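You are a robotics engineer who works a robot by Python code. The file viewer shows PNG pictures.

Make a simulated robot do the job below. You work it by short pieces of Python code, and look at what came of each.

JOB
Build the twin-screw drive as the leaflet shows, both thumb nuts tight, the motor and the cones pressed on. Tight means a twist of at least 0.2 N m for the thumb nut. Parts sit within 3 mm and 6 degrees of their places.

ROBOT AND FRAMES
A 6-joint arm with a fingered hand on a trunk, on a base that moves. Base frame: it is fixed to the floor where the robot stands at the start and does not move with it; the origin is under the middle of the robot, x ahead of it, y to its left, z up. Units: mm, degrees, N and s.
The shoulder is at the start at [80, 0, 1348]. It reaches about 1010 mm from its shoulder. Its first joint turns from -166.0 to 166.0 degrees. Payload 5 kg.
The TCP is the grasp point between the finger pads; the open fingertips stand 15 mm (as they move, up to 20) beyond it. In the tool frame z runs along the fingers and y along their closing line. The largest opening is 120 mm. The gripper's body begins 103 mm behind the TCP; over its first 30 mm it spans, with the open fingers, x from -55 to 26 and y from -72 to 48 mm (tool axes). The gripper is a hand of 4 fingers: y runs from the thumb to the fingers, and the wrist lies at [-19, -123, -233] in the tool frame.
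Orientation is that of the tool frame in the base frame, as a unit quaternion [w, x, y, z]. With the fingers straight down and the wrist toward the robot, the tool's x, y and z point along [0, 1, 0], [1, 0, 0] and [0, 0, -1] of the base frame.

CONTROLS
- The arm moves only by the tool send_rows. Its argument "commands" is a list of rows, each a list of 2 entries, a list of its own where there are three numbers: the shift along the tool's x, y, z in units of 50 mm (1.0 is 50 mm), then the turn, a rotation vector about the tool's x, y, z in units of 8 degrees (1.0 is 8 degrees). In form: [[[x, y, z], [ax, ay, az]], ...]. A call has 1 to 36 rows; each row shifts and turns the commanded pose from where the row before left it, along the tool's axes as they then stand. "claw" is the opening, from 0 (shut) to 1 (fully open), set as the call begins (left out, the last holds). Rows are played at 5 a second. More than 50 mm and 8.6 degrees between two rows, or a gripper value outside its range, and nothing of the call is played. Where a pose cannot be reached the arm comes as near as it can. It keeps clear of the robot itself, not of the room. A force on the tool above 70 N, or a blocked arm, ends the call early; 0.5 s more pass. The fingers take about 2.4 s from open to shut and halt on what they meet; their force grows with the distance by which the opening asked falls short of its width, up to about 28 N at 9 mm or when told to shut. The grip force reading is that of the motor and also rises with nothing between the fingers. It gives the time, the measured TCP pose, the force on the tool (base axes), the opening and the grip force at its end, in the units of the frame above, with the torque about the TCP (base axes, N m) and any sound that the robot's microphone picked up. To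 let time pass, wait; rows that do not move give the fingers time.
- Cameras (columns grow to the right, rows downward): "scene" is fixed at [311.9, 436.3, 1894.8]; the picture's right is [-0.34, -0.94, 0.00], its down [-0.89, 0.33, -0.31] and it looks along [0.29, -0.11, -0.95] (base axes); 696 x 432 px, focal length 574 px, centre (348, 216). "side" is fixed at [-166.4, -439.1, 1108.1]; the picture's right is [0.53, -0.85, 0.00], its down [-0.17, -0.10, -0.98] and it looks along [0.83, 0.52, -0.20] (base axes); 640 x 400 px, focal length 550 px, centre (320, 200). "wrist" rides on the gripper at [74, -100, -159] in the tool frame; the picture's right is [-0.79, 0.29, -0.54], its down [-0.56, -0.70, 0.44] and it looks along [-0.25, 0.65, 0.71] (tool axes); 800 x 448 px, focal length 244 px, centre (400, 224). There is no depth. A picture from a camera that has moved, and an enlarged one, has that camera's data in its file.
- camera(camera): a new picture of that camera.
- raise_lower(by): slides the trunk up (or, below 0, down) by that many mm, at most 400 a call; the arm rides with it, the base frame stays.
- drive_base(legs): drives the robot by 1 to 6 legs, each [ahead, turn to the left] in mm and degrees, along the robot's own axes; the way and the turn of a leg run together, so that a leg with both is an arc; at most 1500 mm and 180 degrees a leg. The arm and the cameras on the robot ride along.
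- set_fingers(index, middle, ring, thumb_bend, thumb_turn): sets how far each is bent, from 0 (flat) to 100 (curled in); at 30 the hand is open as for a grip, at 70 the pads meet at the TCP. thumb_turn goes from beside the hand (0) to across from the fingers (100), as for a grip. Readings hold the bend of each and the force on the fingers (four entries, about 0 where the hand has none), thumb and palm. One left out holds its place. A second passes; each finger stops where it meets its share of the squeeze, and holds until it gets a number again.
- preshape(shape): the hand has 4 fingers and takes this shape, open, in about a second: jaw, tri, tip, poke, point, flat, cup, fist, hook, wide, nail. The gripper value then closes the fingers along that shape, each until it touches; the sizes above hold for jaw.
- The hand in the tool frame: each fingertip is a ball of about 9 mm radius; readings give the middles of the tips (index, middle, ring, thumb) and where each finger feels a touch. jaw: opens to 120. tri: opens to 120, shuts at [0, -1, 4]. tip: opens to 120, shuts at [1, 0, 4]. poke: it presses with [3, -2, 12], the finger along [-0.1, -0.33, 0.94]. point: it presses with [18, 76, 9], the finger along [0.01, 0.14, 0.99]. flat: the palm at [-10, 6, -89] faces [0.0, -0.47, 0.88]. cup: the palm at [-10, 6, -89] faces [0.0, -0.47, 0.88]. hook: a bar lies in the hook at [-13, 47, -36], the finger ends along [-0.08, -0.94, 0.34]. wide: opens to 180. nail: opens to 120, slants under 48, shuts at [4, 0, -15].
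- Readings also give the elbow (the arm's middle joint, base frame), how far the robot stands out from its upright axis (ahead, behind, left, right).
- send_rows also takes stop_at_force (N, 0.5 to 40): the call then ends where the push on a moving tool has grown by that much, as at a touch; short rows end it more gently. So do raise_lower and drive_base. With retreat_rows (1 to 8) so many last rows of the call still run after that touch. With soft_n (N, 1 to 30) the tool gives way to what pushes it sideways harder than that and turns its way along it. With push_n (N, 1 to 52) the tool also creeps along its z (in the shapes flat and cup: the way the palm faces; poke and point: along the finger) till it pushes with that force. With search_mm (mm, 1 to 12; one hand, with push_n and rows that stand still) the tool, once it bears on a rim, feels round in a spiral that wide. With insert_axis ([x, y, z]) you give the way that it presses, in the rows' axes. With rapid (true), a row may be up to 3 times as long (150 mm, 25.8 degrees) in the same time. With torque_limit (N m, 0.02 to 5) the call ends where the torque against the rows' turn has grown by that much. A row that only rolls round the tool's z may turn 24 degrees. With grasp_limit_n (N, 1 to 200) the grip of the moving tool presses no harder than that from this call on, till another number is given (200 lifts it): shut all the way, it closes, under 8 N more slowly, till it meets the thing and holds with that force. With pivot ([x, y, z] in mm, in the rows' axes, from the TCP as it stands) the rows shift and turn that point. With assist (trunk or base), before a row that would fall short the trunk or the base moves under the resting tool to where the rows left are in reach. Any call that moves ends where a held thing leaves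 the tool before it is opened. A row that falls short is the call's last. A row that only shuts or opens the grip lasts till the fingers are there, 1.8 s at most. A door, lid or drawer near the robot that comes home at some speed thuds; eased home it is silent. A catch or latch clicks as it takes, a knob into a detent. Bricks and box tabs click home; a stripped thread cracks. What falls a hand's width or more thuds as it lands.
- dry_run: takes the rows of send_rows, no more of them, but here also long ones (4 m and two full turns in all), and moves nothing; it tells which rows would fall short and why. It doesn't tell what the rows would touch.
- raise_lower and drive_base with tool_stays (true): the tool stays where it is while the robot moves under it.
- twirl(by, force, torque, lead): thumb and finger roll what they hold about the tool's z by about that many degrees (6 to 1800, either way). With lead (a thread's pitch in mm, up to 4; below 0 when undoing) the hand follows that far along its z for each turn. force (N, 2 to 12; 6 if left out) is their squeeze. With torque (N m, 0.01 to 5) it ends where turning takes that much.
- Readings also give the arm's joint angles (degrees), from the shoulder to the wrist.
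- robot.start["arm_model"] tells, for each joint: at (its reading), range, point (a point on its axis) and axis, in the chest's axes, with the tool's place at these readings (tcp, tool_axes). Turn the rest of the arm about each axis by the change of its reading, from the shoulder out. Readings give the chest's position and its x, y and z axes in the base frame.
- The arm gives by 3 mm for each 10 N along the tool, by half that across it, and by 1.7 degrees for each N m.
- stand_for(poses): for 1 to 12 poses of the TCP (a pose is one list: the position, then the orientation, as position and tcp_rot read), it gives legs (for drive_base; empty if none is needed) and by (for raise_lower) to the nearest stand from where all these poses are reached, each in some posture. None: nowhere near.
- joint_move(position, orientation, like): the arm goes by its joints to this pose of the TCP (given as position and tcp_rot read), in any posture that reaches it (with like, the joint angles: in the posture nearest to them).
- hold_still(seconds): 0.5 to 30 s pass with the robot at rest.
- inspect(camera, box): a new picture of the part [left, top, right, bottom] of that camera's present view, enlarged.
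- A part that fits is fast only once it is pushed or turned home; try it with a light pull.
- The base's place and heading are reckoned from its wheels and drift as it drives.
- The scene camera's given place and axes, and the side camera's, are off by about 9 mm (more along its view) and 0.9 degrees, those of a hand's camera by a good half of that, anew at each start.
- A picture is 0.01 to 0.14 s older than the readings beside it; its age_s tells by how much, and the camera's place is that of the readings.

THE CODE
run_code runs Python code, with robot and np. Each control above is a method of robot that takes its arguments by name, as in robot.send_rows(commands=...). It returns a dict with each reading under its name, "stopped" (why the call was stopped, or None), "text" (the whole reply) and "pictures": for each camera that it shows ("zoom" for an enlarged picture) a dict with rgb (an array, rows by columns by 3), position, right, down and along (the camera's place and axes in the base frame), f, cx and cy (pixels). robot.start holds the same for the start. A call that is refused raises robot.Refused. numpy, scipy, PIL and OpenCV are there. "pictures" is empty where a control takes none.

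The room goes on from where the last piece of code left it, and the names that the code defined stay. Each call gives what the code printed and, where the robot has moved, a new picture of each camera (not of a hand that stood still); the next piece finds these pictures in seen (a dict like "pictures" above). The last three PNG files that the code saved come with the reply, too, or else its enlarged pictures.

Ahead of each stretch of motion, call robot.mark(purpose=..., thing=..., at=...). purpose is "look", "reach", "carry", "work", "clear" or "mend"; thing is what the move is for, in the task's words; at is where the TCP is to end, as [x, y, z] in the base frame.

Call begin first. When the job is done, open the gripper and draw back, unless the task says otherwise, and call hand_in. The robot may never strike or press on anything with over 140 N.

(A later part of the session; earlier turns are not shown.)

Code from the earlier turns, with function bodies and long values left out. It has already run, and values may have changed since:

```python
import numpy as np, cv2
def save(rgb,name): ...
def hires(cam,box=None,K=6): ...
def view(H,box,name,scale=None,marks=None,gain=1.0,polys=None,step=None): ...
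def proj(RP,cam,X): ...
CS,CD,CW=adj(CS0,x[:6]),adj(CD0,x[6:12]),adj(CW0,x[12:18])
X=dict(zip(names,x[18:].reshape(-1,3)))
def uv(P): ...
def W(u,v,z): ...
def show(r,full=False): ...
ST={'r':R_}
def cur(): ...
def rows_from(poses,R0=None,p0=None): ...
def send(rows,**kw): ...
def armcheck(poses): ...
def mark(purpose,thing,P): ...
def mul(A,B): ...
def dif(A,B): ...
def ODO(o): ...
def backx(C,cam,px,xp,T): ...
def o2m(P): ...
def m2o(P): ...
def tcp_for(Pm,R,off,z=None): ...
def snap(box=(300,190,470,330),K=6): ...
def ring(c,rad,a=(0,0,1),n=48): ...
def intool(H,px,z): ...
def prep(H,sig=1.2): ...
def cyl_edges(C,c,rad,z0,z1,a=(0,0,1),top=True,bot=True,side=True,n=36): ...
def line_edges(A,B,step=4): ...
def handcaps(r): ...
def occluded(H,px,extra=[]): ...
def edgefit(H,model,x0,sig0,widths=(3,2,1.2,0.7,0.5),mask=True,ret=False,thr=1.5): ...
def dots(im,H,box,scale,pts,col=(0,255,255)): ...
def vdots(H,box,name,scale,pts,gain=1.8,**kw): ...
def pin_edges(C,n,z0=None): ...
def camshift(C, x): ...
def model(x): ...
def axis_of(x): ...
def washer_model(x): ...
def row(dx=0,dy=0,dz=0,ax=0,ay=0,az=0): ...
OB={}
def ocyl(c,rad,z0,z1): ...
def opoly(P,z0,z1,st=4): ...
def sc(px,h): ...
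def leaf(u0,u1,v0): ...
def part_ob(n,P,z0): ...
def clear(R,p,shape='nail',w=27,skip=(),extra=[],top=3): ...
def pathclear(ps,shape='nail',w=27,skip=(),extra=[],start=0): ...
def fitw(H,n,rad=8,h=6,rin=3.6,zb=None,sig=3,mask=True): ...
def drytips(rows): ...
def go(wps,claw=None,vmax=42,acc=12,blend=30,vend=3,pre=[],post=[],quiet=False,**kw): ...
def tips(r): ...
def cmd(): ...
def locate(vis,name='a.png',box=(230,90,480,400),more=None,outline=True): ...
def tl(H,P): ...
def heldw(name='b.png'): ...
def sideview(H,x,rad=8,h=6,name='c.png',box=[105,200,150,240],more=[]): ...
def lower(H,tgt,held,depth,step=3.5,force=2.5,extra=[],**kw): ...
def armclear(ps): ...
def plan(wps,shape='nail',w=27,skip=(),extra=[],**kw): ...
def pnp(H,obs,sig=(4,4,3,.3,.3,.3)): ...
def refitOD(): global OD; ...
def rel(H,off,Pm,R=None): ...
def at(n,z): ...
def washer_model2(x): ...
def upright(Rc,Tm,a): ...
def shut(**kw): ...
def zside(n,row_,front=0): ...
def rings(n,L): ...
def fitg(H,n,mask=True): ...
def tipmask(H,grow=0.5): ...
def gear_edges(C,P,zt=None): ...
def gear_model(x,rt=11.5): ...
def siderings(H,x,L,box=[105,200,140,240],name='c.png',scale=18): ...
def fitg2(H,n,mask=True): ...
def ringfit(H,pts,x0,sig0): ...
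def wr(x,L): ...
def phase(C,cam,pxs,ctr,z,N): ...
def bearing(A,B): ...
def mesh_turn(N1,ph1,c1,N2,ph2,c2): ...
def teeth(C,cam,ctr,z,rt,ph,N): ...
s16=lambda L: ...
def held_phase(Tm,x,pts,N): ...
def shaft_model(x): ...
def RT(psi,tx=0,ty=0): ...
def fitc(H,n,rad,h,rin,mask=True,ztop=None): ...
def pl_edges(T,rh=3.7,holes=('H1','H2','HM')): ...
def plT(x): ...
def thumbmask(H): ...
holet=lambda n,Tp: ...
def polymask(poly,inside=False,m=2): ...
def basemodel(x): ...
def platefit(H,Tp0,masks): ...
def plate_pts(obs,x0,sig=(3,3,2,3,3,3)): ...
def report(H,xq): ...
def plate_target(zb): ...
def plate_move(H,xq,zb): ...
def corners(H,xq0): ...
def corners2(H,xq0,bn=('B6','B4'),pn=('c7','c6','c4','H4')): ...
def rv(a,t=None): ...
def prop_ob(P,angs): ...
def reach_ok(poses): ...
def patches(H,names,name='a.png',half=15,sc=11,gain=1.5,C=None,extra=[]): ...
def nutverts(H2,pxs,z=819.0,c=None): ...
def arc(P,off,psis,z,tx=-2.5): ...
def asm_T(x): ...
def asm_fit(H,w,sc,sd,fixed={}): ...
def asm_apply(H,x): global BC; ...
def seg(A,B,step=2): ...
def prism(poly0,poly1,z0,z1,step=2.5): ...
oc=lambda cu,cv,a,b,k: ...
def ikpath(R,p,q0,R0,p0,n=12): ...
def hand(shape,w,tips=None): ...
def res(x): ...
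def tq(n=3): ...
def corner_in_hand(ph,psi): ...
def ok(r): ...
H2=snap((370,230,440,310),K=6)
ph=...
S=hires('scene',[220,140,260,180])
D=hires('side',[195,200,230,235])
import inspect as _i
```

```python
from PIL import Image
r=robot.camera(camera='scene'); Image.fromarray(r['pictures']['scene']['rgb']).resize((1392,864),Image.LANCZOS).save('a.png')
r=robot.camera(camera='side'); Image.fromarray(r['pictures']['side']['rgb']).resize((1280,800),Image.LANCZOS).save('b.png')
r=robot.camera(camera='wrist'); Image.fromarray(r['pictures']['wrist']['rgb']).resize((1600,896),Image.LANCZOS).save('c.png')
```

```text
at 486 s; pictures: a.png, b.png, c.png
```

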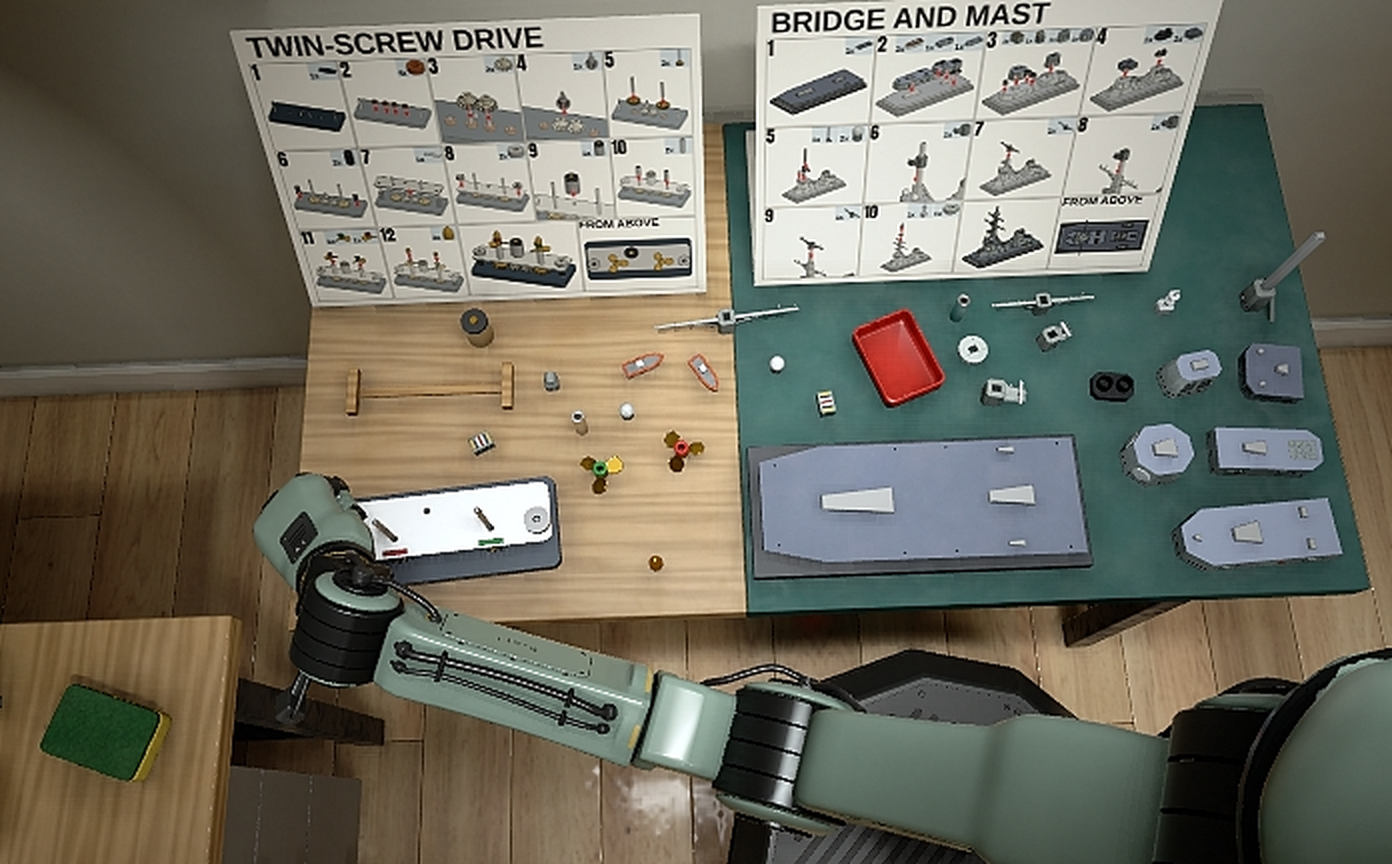

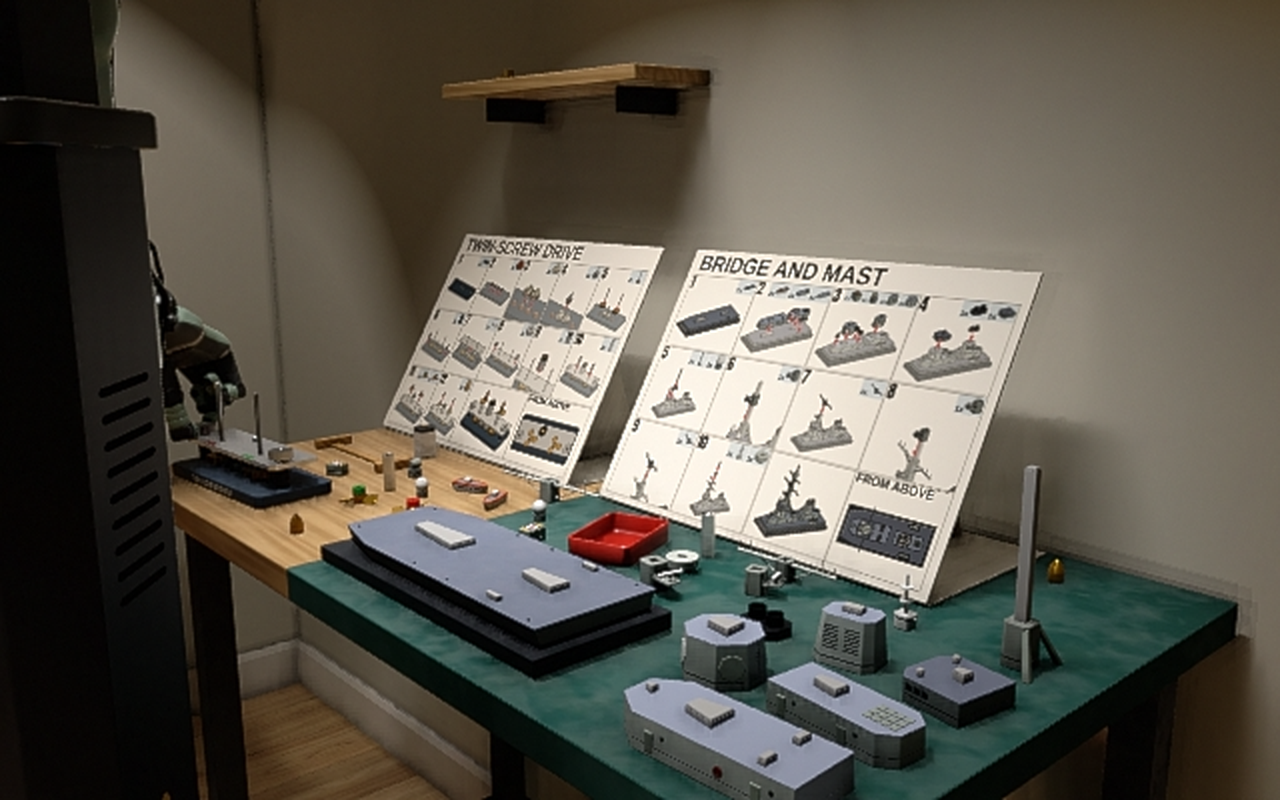

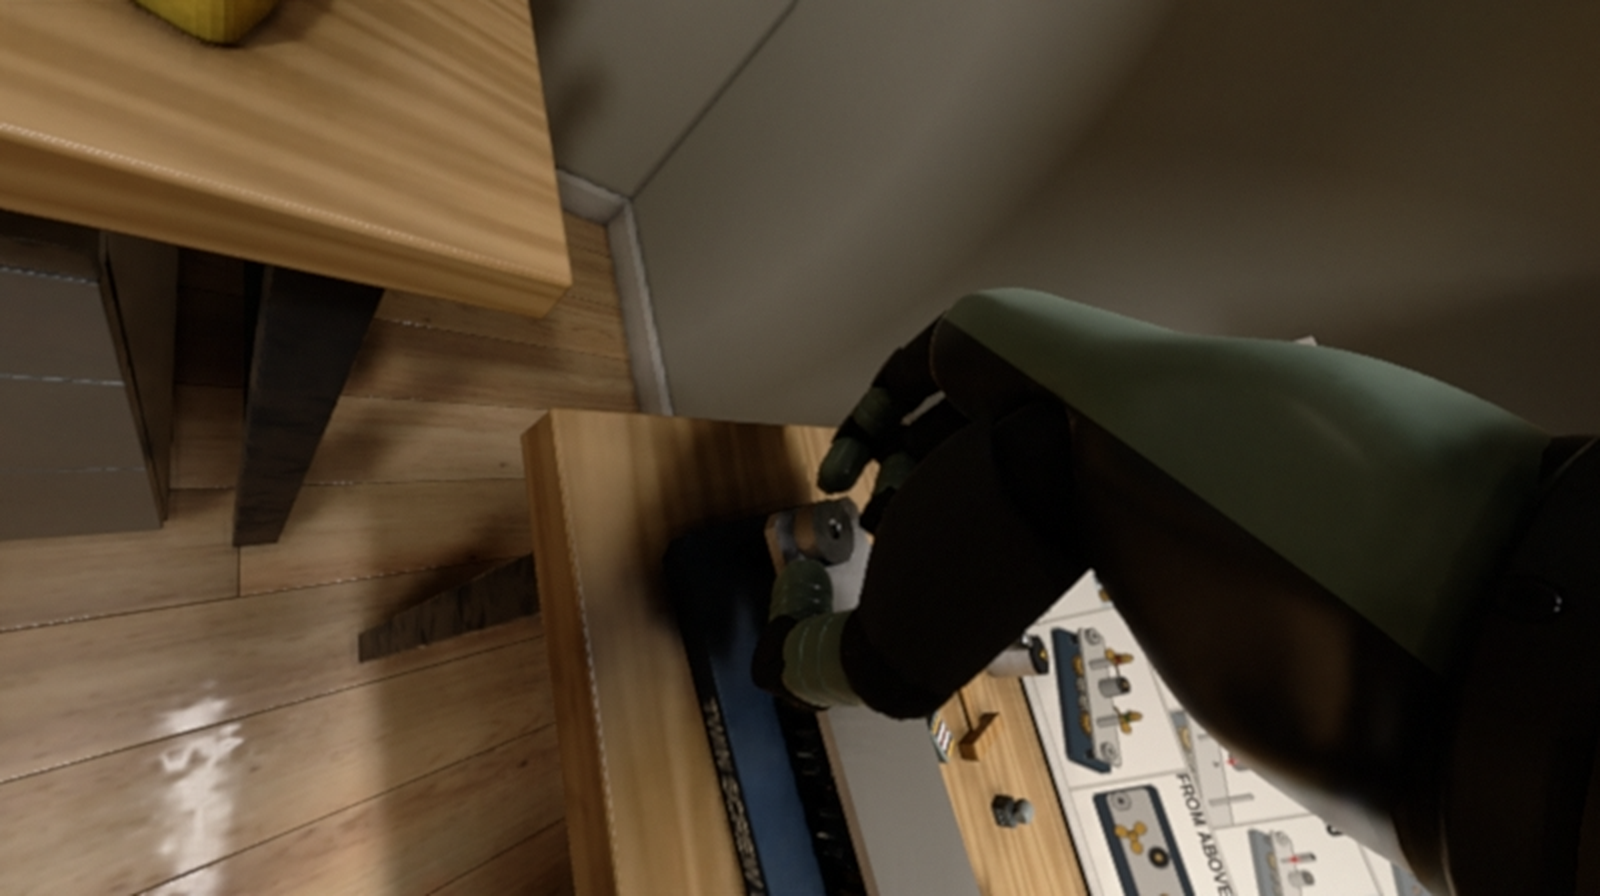

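```python
S=hires('scene',[255,68,355,150]); view(S,[255,68,355,150],'a.png',11)
S=hires('scene',[150,105,260,152]); view(S,[150,105,260,152],'b.png',12)
D=hires('side',[190,200,240,245]); view(D,[190,200,240,245],'c.png',18,gain=1.5)
for psi in (10,20,30,40,50):
  for tx,ty in ((-2.8,0),(0,0)):
    R=RT(psi,tx,ty); p=tcp_for(X['mt'],R,[3.5,-1,-22])
    R2=RT(psi,tx,ty); p2=tcp_for(at('PM',846),R2,[3.5,-1,-22])
    print(psi,tx,clear(R,p,'nail',38,skip=('motor',)),clear(R2,p2,'nail',38,skip=('motor','pinion','PM')))
```

```text
10 -2.8 [(0.1, 'leafL', 4), (24.5, 'batten', 1), (46.0, 'light', 1)] [(18.6, 'shB', 10), (22.0, 'shA', 0), (22.1, 'plate2', 0)]
10 0 [(-1.2, 'leafL', 4), (26.2, 'batten', 1), (46.5, 'light', 1)] [(20.1, 'shB', 10), (22.0, 'shA', 0), (23.4, 'plate2', 0)]
20 -2.8 [(2.2, 'leafL', 4), (17.9, 'batten', 1), (37.6, 'light', 1)] [(22.1, 'plate2', 0), (22.9, 'shB', 10), (26.5, 'shA', 0)]
20 0 [(0.7, 'leafL', 4), (20.0, 'batten', 1), (38.1, 'light', 1)] [(23.5, 'plate2', 0), (24.8, 'shB', 10), (26.6, 'shA', 0)]
30 -2.8 [(4.9, 'leafL', 4), (13.4, 'batten', 1), (30.2, 'light', 1)] [(22.1, 'plate2', 0), (24.1, 'shB', 2), (27.3, 'g1', 0)]
30 0 [(3.7, 'leafL', 4), (15.8, 'batten', 1), (30.8, 'light', 1)] [(23.5, 'plate2', 0), (24.5, 'shB', 2), (28.6, 'g1', 0)]
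40 -2.8 [(5.6, 'leafL', 11), (11.3, 'batten', 1), (25.0, 'light', 1)] [(15.5, 'shB', 2), (22.2, 'plate2', 0), (27.3, 'g2', 0)]
40 0 [(4.0, 'leafL', 11), (13.9, 'batten', 1), (25.7, 'light', 1)] [(16.5, 'shB', 2), (23.1, 'plate2', 3), (28.6, 'g2', 0)]
50 -2.8 [(5.5, 'leafL', 11), (11.6, 'batten', 1), (22.7, 'light', 1)] [(7.3, 'shB', 2), (22.1, 'plate2', 0), (27.1, 'g2', 0)]
50 0 [(4.0, 'leafL', 11), (14.2, 'batten', 1), (23.5, 'light', 1)] [(9.0, 'shB', 2), (22.5, 'plate2', 3), (28.4, 'g2', 0)]
at 486 s; pictures: a.png, b.png, c.png
```

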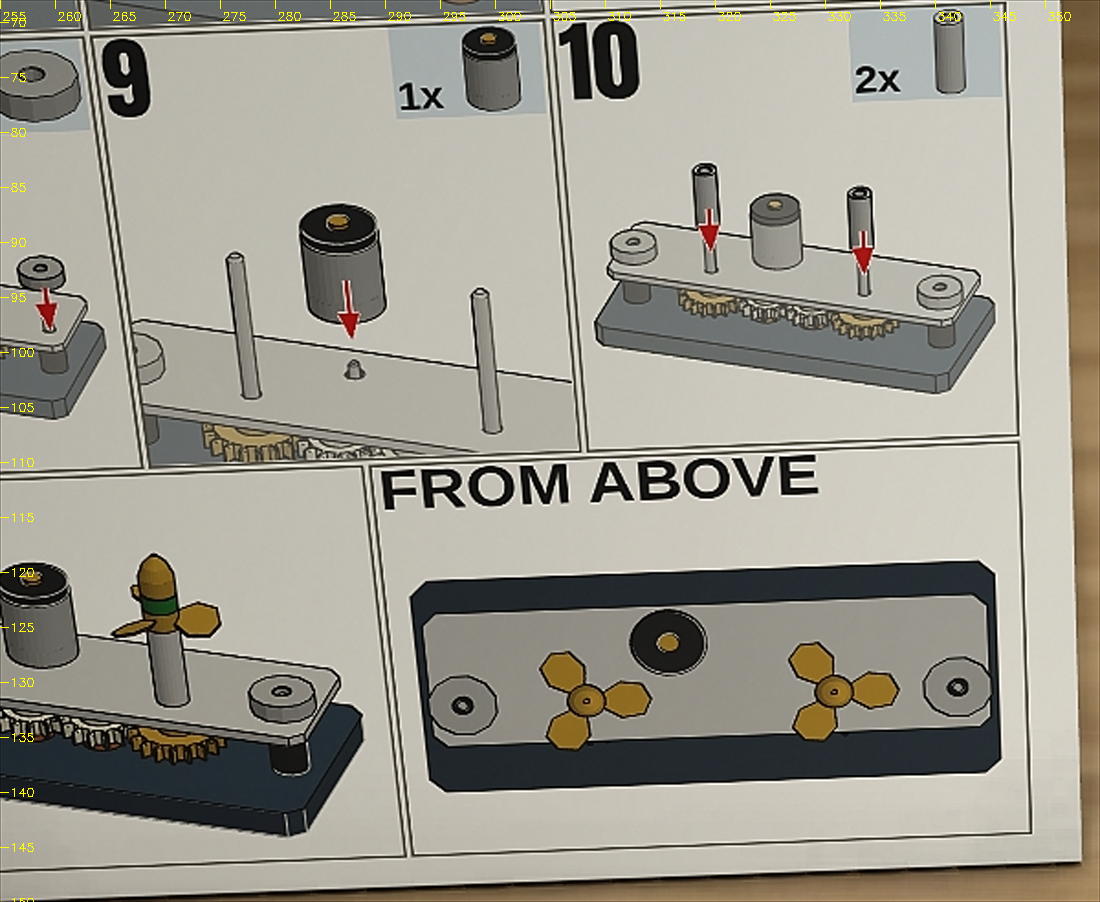

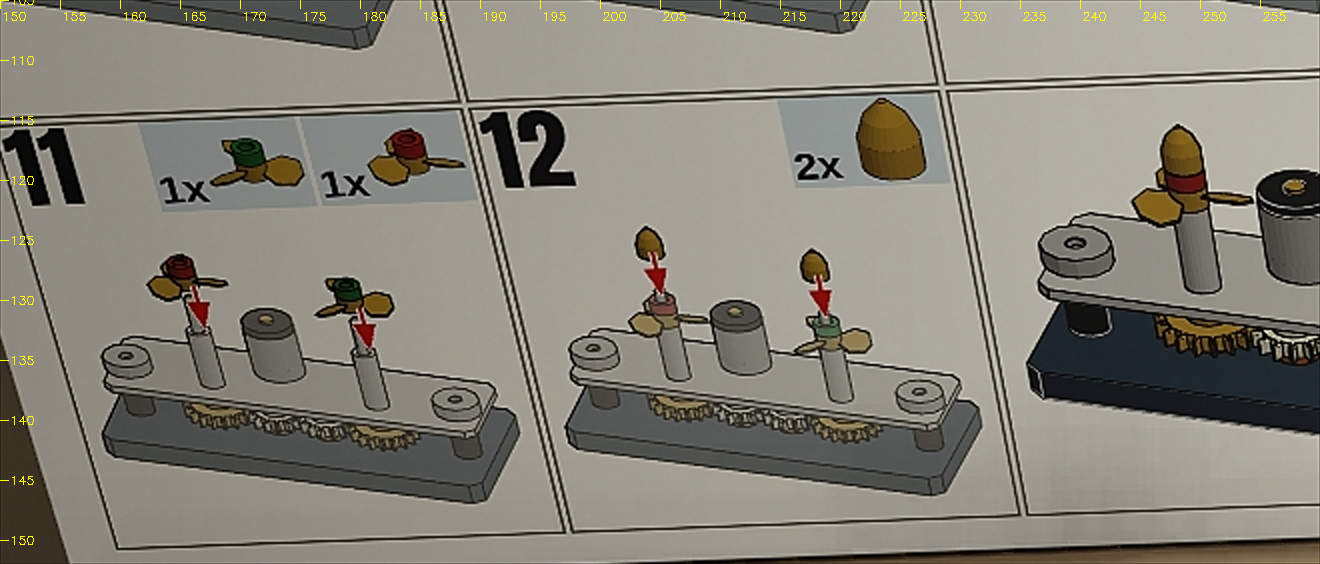

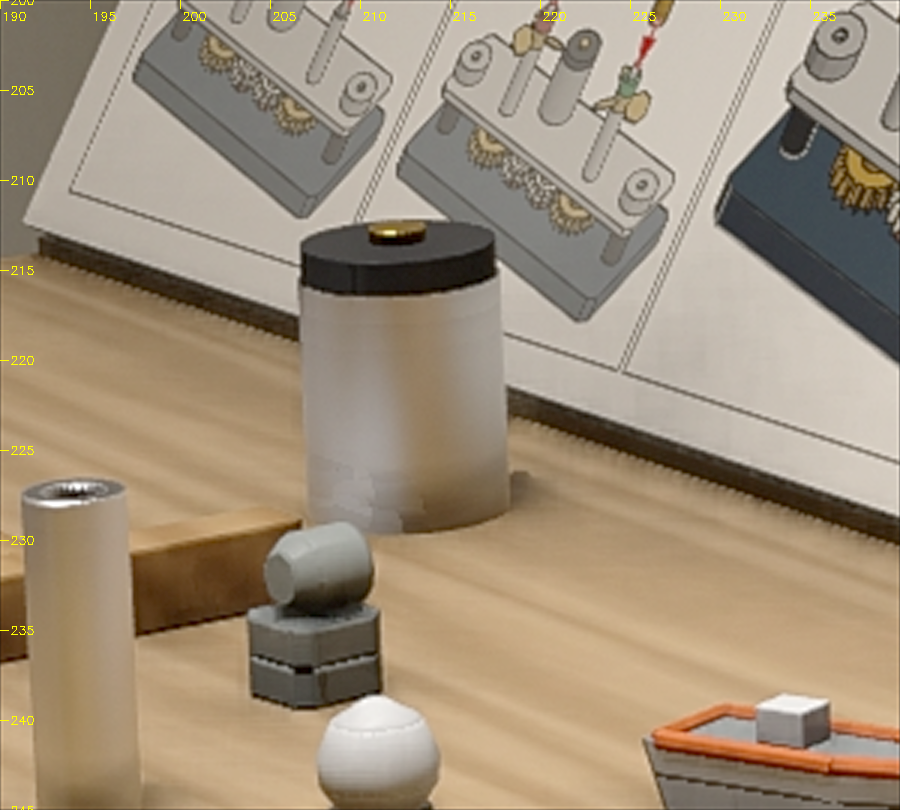

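```python
for psi in (20,30,35,40,50):
  for ty in (0,-5,-10):
    R=RT(psi,-2.8,ty)
    # pinch centre 7 mm under top
    p=tcp_for(at('motor',793.5),R,[3.3,-1,-15.3]); p2=tcp_for(at('PM',839),R,[3.3,-1,-15.3])
    T=mul(OD,(R,p)); 
    Q=(ocyl(X['motor'],14,795,800.5)-T[1])@T[0]
    caps=hand('nail',28); m=[]
    for i in (6,7,9):
        a,b,rad=caps[i]; d=b-a; t=np.clip((Q-a)@d/(d@d),0,1); m.append(round(np.linalg.norm(Q-a-t[:,None]*d,axis=1).min()-rad,1))
    print(psi,ty,clear(R,p,'nail',38,skip=('motor',),top=2),clear(R,p2,'nail',38,skip=('motor','pinion','PM'),top=2),m)
print(ST['r']['text'])
```

```text
20 0 [(2.3, 'leafL', 4), (17.8, 'batten', 1)] [(21.8, 'plate2', 0), (22.5, 'shB', 10)] [np.float64(4.1), np.float64(4.6), np.float64(22.0)]
20 -5 [(2.5, 'leafL', 4), (17.9, 'batten', 1)] [(21.8, 'plate2', 0), (25.7, 'shB', 10)] [np.float64(5.2), np.float64(5.7), np.float64(22.5)]
20 -10 [(2.6, 'leafL', 4), (18.0, 'batten', 1)] [(21.9, 'plate2', 0), (26.5, 'shA', 0)] [np.float64(6.2), np.float64(6.7), np.float64(23.2)]
30 0 [(5.1, 'leafL', 4), (13.1, 'batten', 1)] [(21.8, 'plate2', 0), (24.2, 'shB', 2)] [np.float64(4.1), np.float64(4.6), np.float64(21.9)]
30 -5 [(5.5, 'leafL', 4), (13.2, 'batten', 1)] [(21.9, 'plate2', 0), (27.0, 'g1', 0)] [np.float64(5.2), np.float64(5.7), np.float64(22.5)]
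30 -10 [(5.8, 'leafL', 4), (13.2, 'batten', 1)] [(21.9, 'plate2', 0), (27.0, 'g1', 0)] [np.float64(6.2), np.float64(6.7), np.float64(23.1)]
35 0 [(6.4, 'leafL', 11), (11.7, 'batten', 1)] [(19.9, 'shB', 2), (21.8, 'plate2', 0)] [np.float64(4.1), np.float64(4.6), np.float64(21.9)]
35 -5 [(7.6, 'leafL', 4), (11.8, 'batten', 1)] [(21.8, 'plate2', 0), (23.8, 'shB', 2)] [np.float64(5.2), np.float64(5.7), np.float64(22.5)]
35 -10 [(7.9, 'leafL', 4), (11.8, 'batten', 1)] [(21.8, 'plate2', 0), (25.4, 'shB', 1)] [np.float64(6.2), np.float64(6.7), np.float64(23.1)]
40 0 [(5.9, 'leafL', 11), (11.0, 'batten', 1)] [(15.6, 'shB', 2), (21.8, 'plate2', 0)] [np.float64(4.2), np.float64(4.7), np.float64(21.9)]
40 -5 [(8.9, 'leafL', 11), (11.0, 'batten', 1)] [(19.4, 'shB', 2), (21.9, 'plate2', 0)] [np.float64(5.2), np.float64(5.7), np.float64(22.4)]
40 -10 [(10.4, 'leafL', 4), (11.0, 'batten', 1)] [(20.6, 'shB', 1), (21.9, 'plate2', 0)] [np.float64(6.2), np.float64(6.7), np.float64(23.1)]
50 0 [(5.7, 'leafL', 11), (11.3, 'batten', 1)] [(7.3, 'shB', 2), (21.8, 'plate2', 0)] [np.float64(4.1), np.float64(4.6), np.float64(21.9)]
50 -5 [(9.0, 'leafL', 11), (11.3, 'batten', 1)] [(10.9, 'shB', 2), (21.8, 'plate2', 0)] [np.float64(5.2), np.float64(5.7), np.float64(22.4)]
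50 -10 [(11.2, 'batten', 1), (12.5, 'leafL', 11)] [(11.1, 'shB', 1), (21.9, 'plate2', 0)] [np.float64(6.2), np.float64(6.7), np.float64(23.1)]
time: 485.6
position: [665.8, 669.9, 802.9]
tcp_rot: [0.117, 0.499, 0.858, -0.043]
ft_force: [1.0, -0.2, -0.9]
mean force: [-0.56, 0.51, 0.17]
moment: [0.0, 0.01, 0.03]
grip_width: 34.7
finger_force: 0.0
shape: nail
bend: [70.0, 93.0, 95.0, 48.0, 100.0]
finger forces: [0.0, 0.0, 0.0, 0.0, 0.0, 0.1]
fingertips: [[3.1, 26.4, -15.0], [-11.8, -4.9, -56.1], [-32.9, -8.3, -65.9], [3.1, -27.3, -16.1]]
joint angles: [-25.3, 24.8, 0.0, 77.1, -28.4, -70.8, 22.7]
elbow: [337.8, 356.9, 994.5]
joints allow a turn about the tool's z of: [70.0, -100.0]
trunk travel left (down, up): [-628.0, 212.0]
robot x, y, heading: [154.5, 149.2, 29.9]
stands out: [782.0, 296.0, 338.0, 338.0]
chest position: [150.8, 147.2, 1349.2]
chest axes: [[0.8665, 0.4991, -0.0001], [-0.4991, 0.8665, 0.0], [0.0, 0.0001, 1.0]]
at 486 s; pictures: none, as the robot has not moved
```

```python
Rm=RT(37,-2.8,-6); offm=[3.3,-1,-15.3]
pm=tcp_for(at('motor',793.5),Rm,offm)
R0,p0=cmd()
wps=[(R0,p0+[0,0,45]),(RT(44,-2.6,-11),m2o(W(832,462,892))),(Rm,m2o(W(760,600,870))),(Rm,pm+[0,0,50]),(Rm,pm+[0,0,24])]
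ps=plan(wps,'nail',38,skip=('nutB','postL','plate2'))
print(robot.dry_run(commands=rows_from(ps,R0,p0))['text'][:300])
print(uv(pm))
```

```text
plan 13 {'margin': np.float64(33.8), 'elbow_z': 997, 'err': np.float64(0.0), 'q': array([  3.,  28.,  71., -11., -61.,   7.])} 
  [(8.1, 'shA', 0, [829.0, 457.0, 873.0]), (10.6, 'motor', 0, [721.0, 670.0, 803.0]), (20.5, 'leafL', 4, [721.0, 670.0, 803.0]), (23.1, 'spA', 0, [837.0, 436.0, 814.0])] 
  arm (135.4, 'shB', [721.0, 670.0, 803.0])
every row is in reach
fingertips at the last pose, as now bent (base frame): [[878.0, 501.0, 819.0], [849.0, 480.0, 860.0], [853.0, 460.0, 871.0], [827.0, 483.0, 817.0]]
[721.26 669.61 778.7 ]
at 486 s; pictures: scene, wrist, side
```

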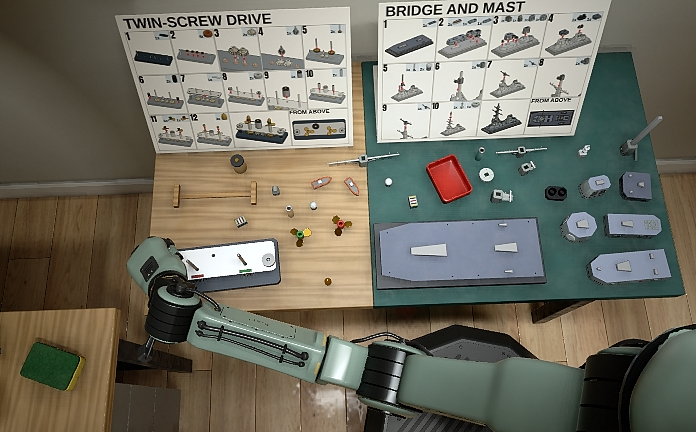

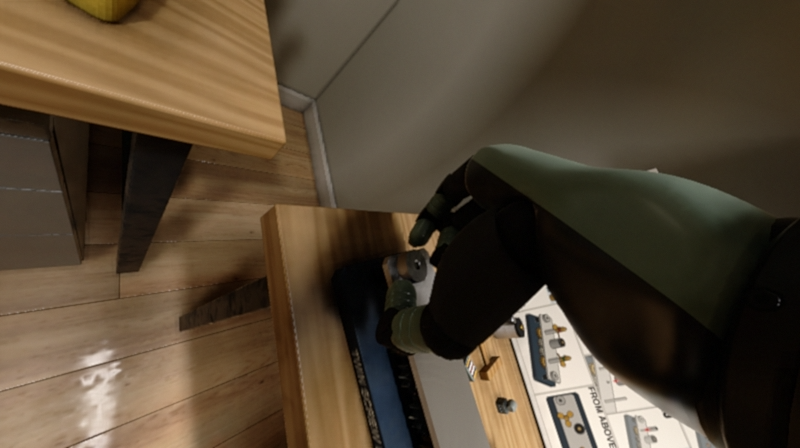

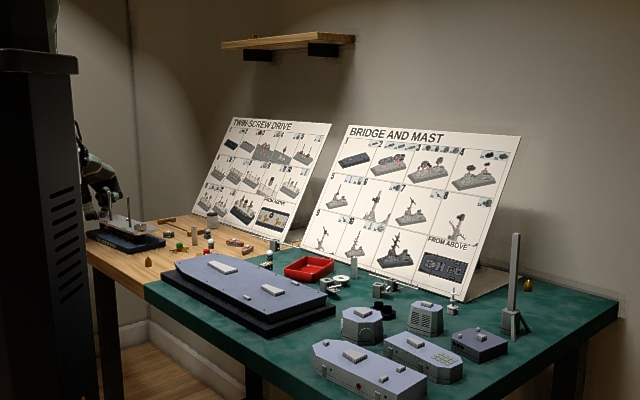

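```python
wps=[(R0,p0+[0,0,60]),(RT(45,-2.6,-12),m2o(W(838,455,905))),(Rm,m2o(W(760,600,880))),(Rm,pm+[0,0,55]),(Rm,pm+[0,0,24])]
ps=plan(wps,'nail',38,skip=('nutB','postL','plate2'))
mark('reach','motor',pm)
r=go(wps,claw=38.5/120); tips(r)
H=snap((350,190,470,320)); view(H,[350,190,470,320],'a.png',7,gain=1.6,polys=[proj(H['C'],'wrist',ring(at('motor',z),q)) for q,z in ((13.5,800.5),(14,761),(4,801.7))])
```

```text
plan 13 {'margin': np.float64(32.0), 'elbow_z': 997, 'err': np.float64(0.0), 'q': array([  3.,  28.,  71., -11., -61.,   7.])} 
  [(10.6, 'motor', 0, [721.0, 670.0, 803.0]), (14.5, 'shA', 10, [838.0, 436.0, 815.0]), (20.5, 'leafL', 4, [721.0, 670.0, 803.0]), (23.8, 'spA', 0, [838.0, 436.0, 815.0])] 
  arm (135.4, 'shB', [721.0, 670.0, 803.0])
t 488.6 uvz [720.75 670.54 801.7 ] F [0.3, 0.3, 0.5] M [-0.02, 0.01, 0.01] w 38.1 gf 0.0 stopped None
  rows 13 err [ 0.73 -0.77 -1.  ] [ 0.1  -0.09  0.07] {'margin': np.float64(32.0), 'elbow_z': 996, 'err': np.float64(0.0), 'q': array([  3.,  28.,  71., -11., -61.,   7.])}
  tips [2.6, 29.4, -15.2] [3.7, -28.7, -16.3] touch None ff [0.0, 0.0, 0.0, 0.0, 0.0, 0.1]
at 489 s; pictures: scene, wrist, side, a.png
```

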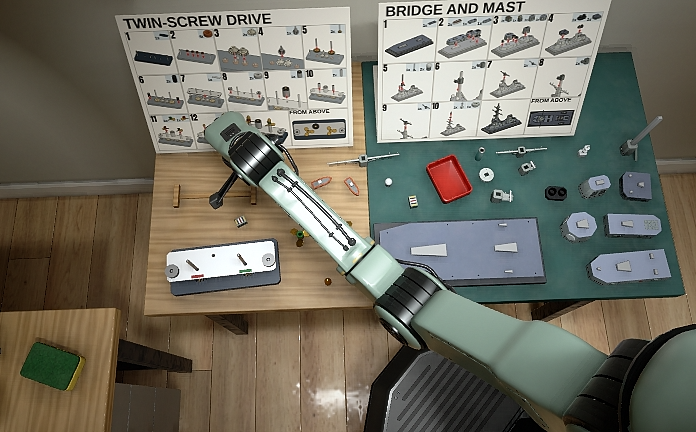

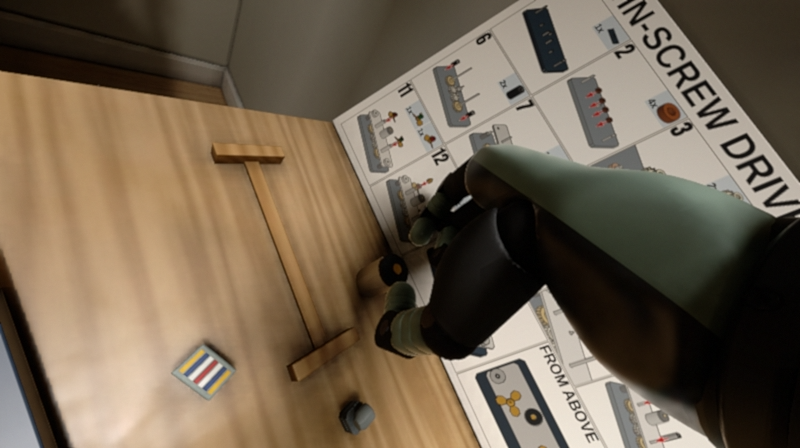

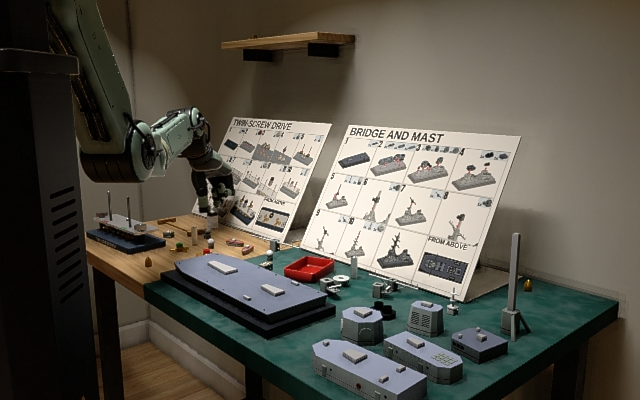

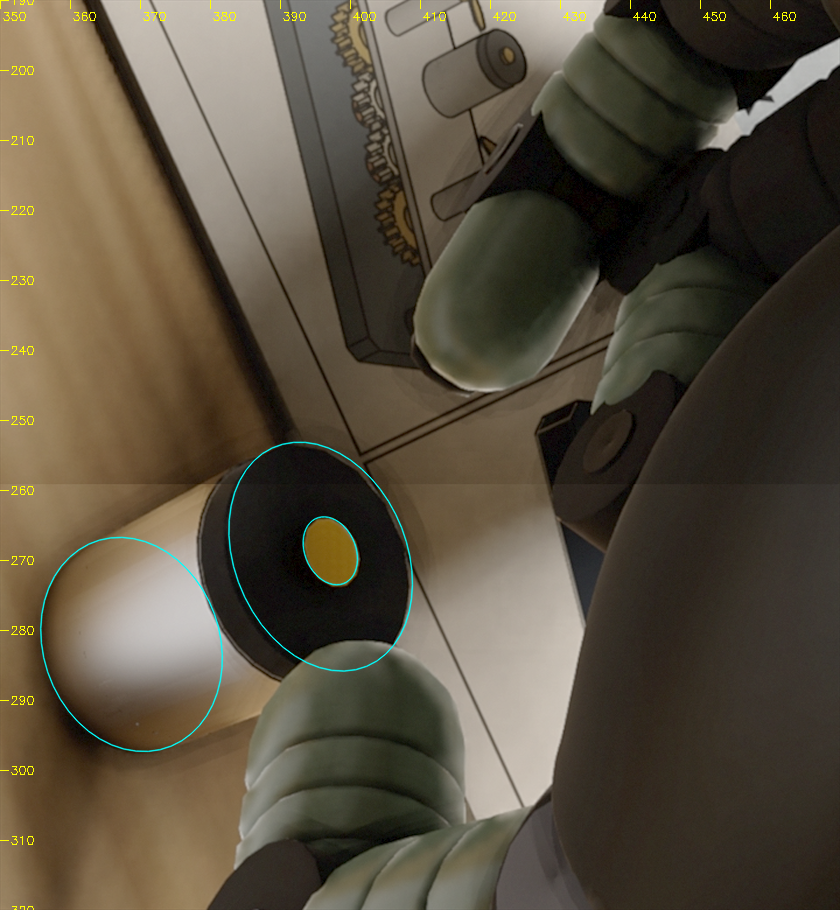

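```python
t=intool(H,(397.1,268.8),801.7); print('nub in tool',t)
T=mul(OD,H['T']); dn=T[0].T@np.array([0,0,-1.]); print(dn,'grip pt',t+dn*8.2,'d',t+dn*8.2-offm, cur()[1]-cmd()[1])
box=[160,225,290,300]; S=hires('scene',box)
view(S,box,'a.png',10,polys=[proj(CS,'scene',np.array([X['pc%d'%i] for i in list(range(8))+[0]]))]+[proj(CS,'scene',ring(X[n],q)) for n,q in (('T1',3),('T4',3),('TM',2),('NL',13),('NR',13))])
```

```text
nub in tool [ 5.4  -1.49 -0.01]
[ 0.1  -0.05  0.99] grip pt [ 6.24 -1.91  8.13] d [ 2.94 -0.91 23.43] [ 0.69 -0.49 -0.83]
at 489 s; pictures: scene, wrist, side, a.png
```

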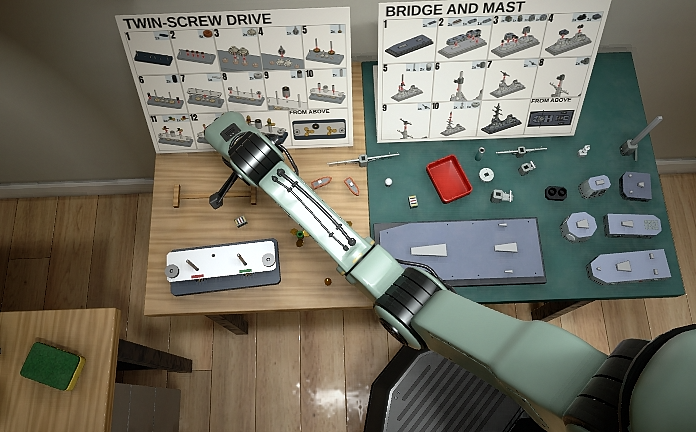

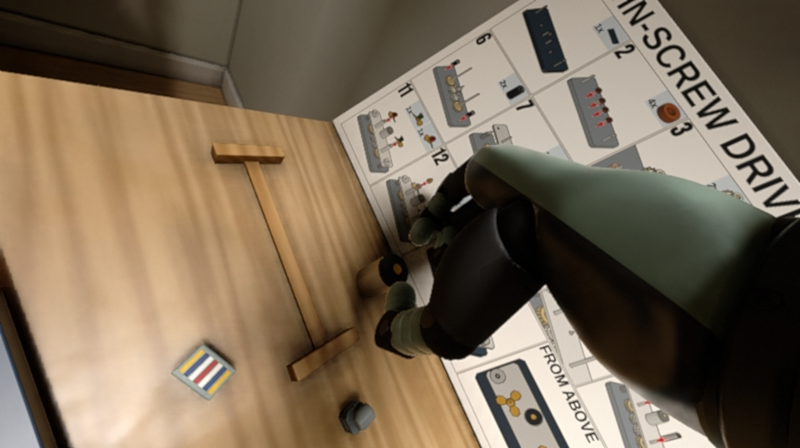

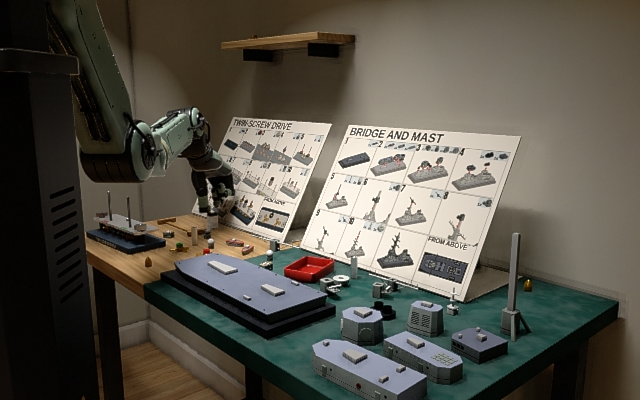

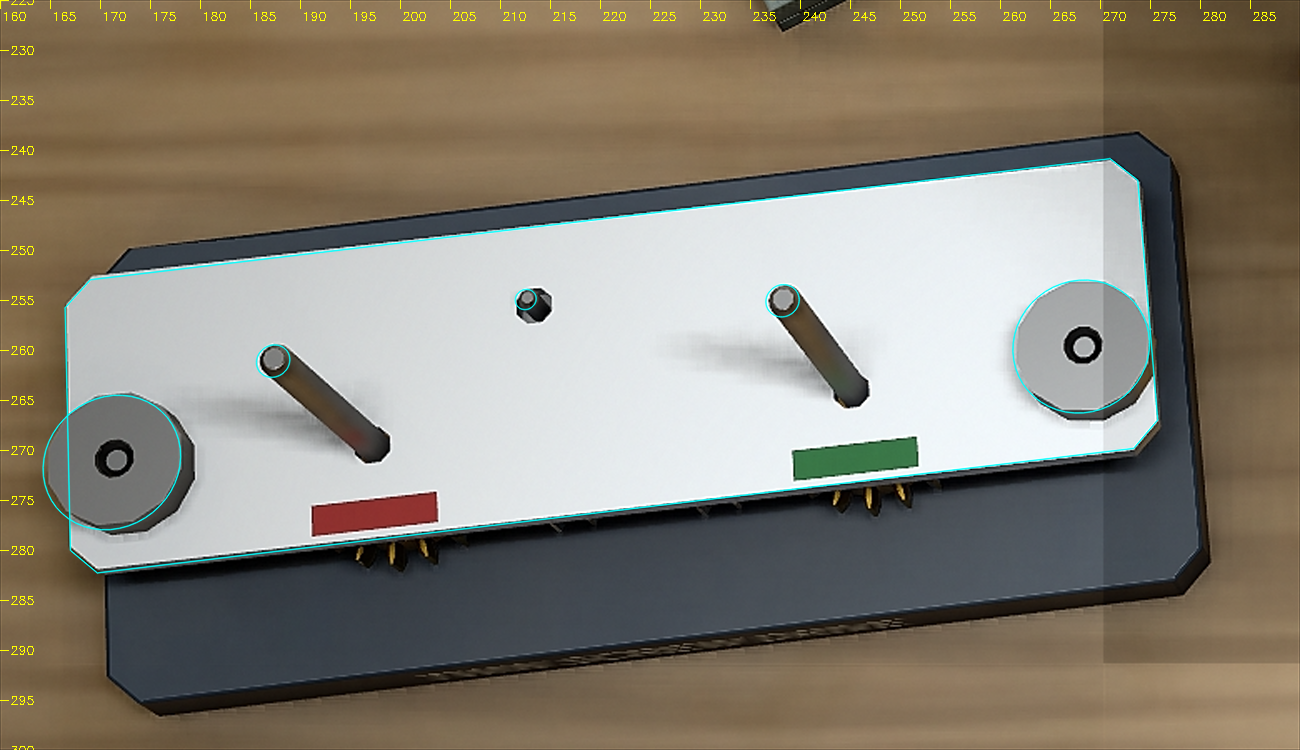

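```python
d=t+dn*8.2-offm
r=send([row(*(d/5))]*5,stop_at_force=3); show(r); tips(r)
if r['stopped'] is None:
    r=shut(grasp_limit_n=10)
H=snap((350,190,470,320)); view(H,[350,190,470,320],'a.png',7,gain=1.6,polys=[proj(H['C'],'wrist',ring(at('motor',z),q)) for q,z in ((13.5,800.5),(14,761),(4,801.7))])
D=hires('side',[185,190,240,240]); view(D,[185,190,240,240],'b.png',16,gain=1.8)
```

```text
t 490.0 uvz [721.85 668.73 779.6 ] F [-0.5, 0.1, 0.7] M [0.0, 0.01, 0.01] w 38.1 gf 0.2 stopped None
  tips [2.6, 29.4, -15.2] [3.7, -28.7, -16.3] touch None ff [0.1, 0.0, 0.1, 0.0, 0.0, 0.0]
t 491.5 uvz [721.92 668.6  780.  ] F [-0.7, 0.2, 1.5] M [-0.03, -0.03, -0.02] w 22.3 gf 10.0 stopped None
  tips [4.2, 18.2, -14.7] [2.9, -21.9, -16.7] touch [[4.2, 13.4, -14.4], -, -, [3.7, -14.9, -14.8]] ff [8.2, 0.1, 0.0, 0.0, 8.6, 0.1]
at 492 s; pictures: scene, wrist, side, a.png, b.png
```

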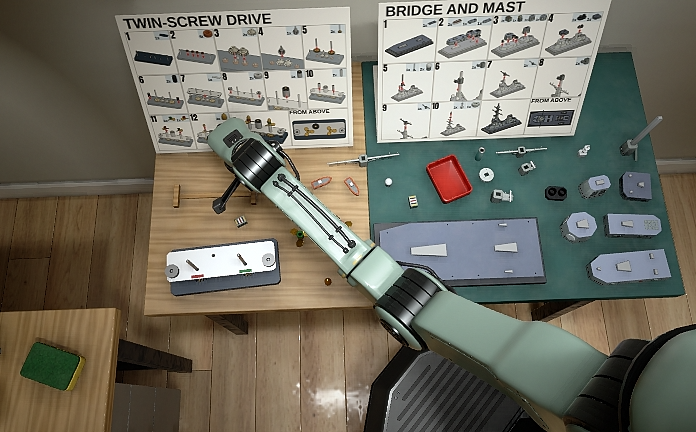

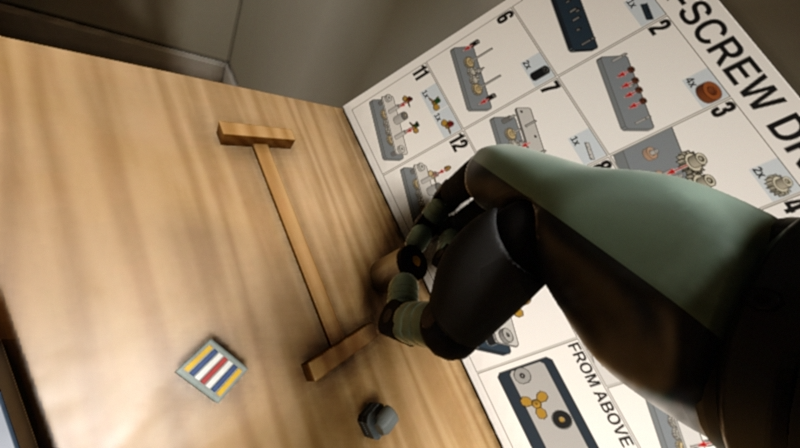

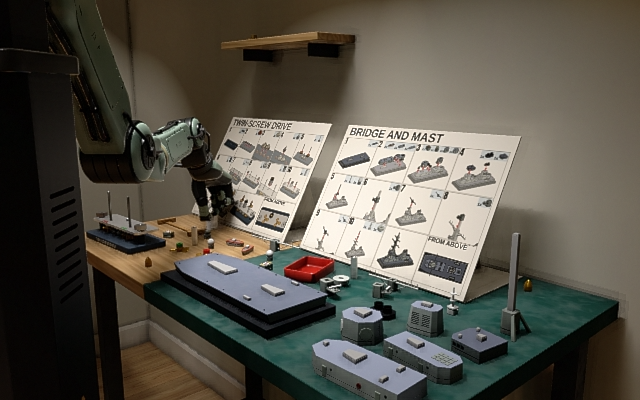

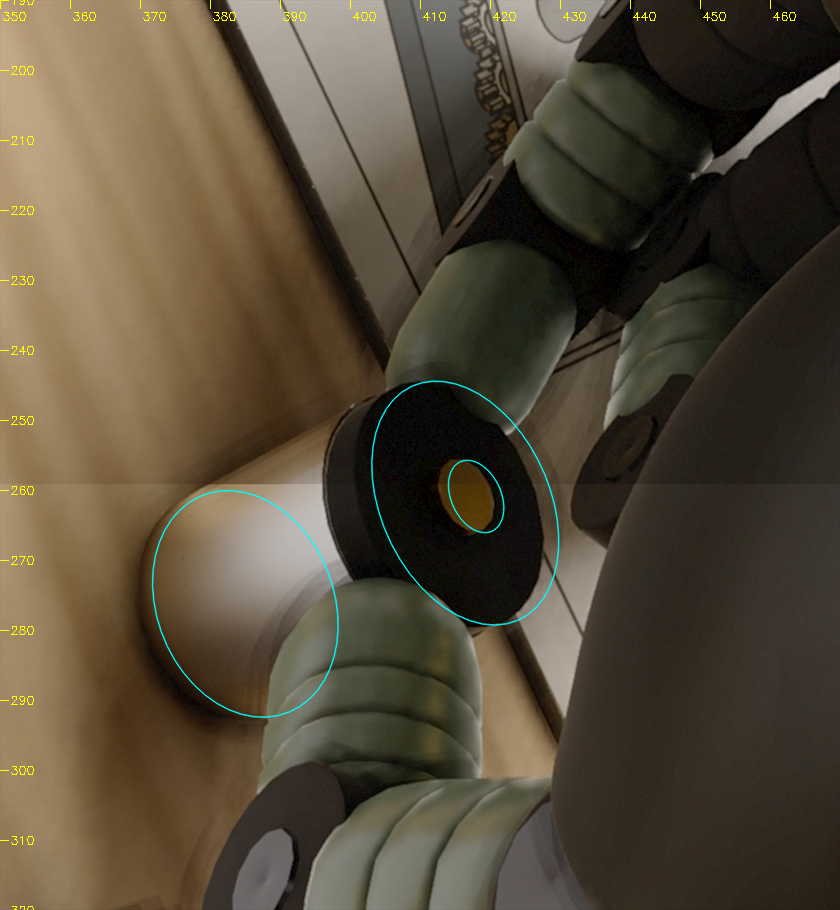

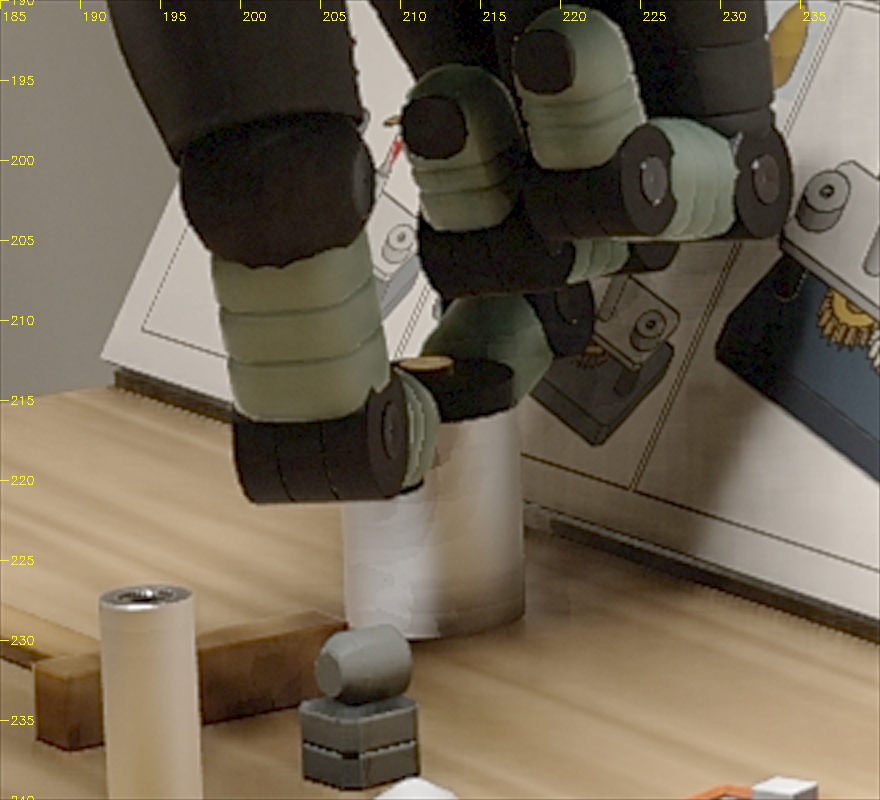

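```python
OB.pop('motor',None)
R0,p0=cmd(); dnm=Rm.T@np.array([0,0,-1.]); botm=np.array([3.8,-1,-15.3])+dnm*33.6
ex=[(np.array([3.8,-1,-15.3])+dnm*6,botm-dnm*10,14)]
Rm2=RT(30,-2.8,-6)
ph=tcp_for(at('PM',820),Rm2,botm)+[0,0,0.5]
wps=[(R0,p0+[0,0,30]),(Rm,m2o(W(728,640,850))),(Rm2,m2o(W(756,500,885))),(Rm2,ph+[0,0,25]),(Rm2,ph)]
ps=plan(wps,'nail',24,extra=ex,skip=('pinion','PM'),vmax=36,acc=9); print(uv(ph))
mark('carry','motor',ph-[0,0,13.5])
r=go(wps,vmax=36,acc=9); tips(r)
H=snap((300,170,480,400)); H['cmd']=cmd()
view(H,[300,170,480,400],'a.png',4,gain=1.6,marks=proj(H['C'],'wrist',np.array([X[n] for n in ['TM','T1','T4','NL','NR']+['pc%d'%i for i in range(8)]])))
D=hires('side',[85,170,175,255]); view(D,[85,170,175,255],'b.png',10,gain=2.0)
```

```text
plan 13 {'margin': np.float64(29.3), 'elbow_z': 974, 'err': np.float64(0.0), 'q': array([-19.,  18.,  94., -27., -82.,  31.])} 
  [(10.1, 'plate2', 19, [760.0, 467.0, 839.0]), (15.2, 'leafL', 11, [722.0, 669.0, 788.0]), (19.1, 'g1', 19, [760.0, 467.0, 839.0]), (22.1, 'batten', 1, [722.0, 669.0, 788.0])] 
  arm (126.0, 'shB', [722.0, 669.0, 788.0])
[759.59 467.3  839.35]
t 494.6 uvz [760.24 466.72 839.8 ] F [0.8, 1.1, -0.9] M [0.02, -0.02, 0.02] w 20.5 gf 10.0 stopped None
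  rows 13 err [-0.36  0.79  0.45] [-0.21  0.18  0.16] {'margin': np.float64(29.3), 'elbow_z': 974, 'err': np.float64(0.0), 'q': array([-19.,  18.,  94., -27., -82.,  31.])}
  tips [4.4, 19.6, -13.1] [2.9, -21.9, -16.7] touch [[4.2, 12.7, -13.3], -, -, [3.4, -14.6, -14.5]] ff [8.8, 0.0, 0.1, 0.0, 8.8, 0.0]
at 495 s; pictures: scene, wrist, side, a.png, b.png
```

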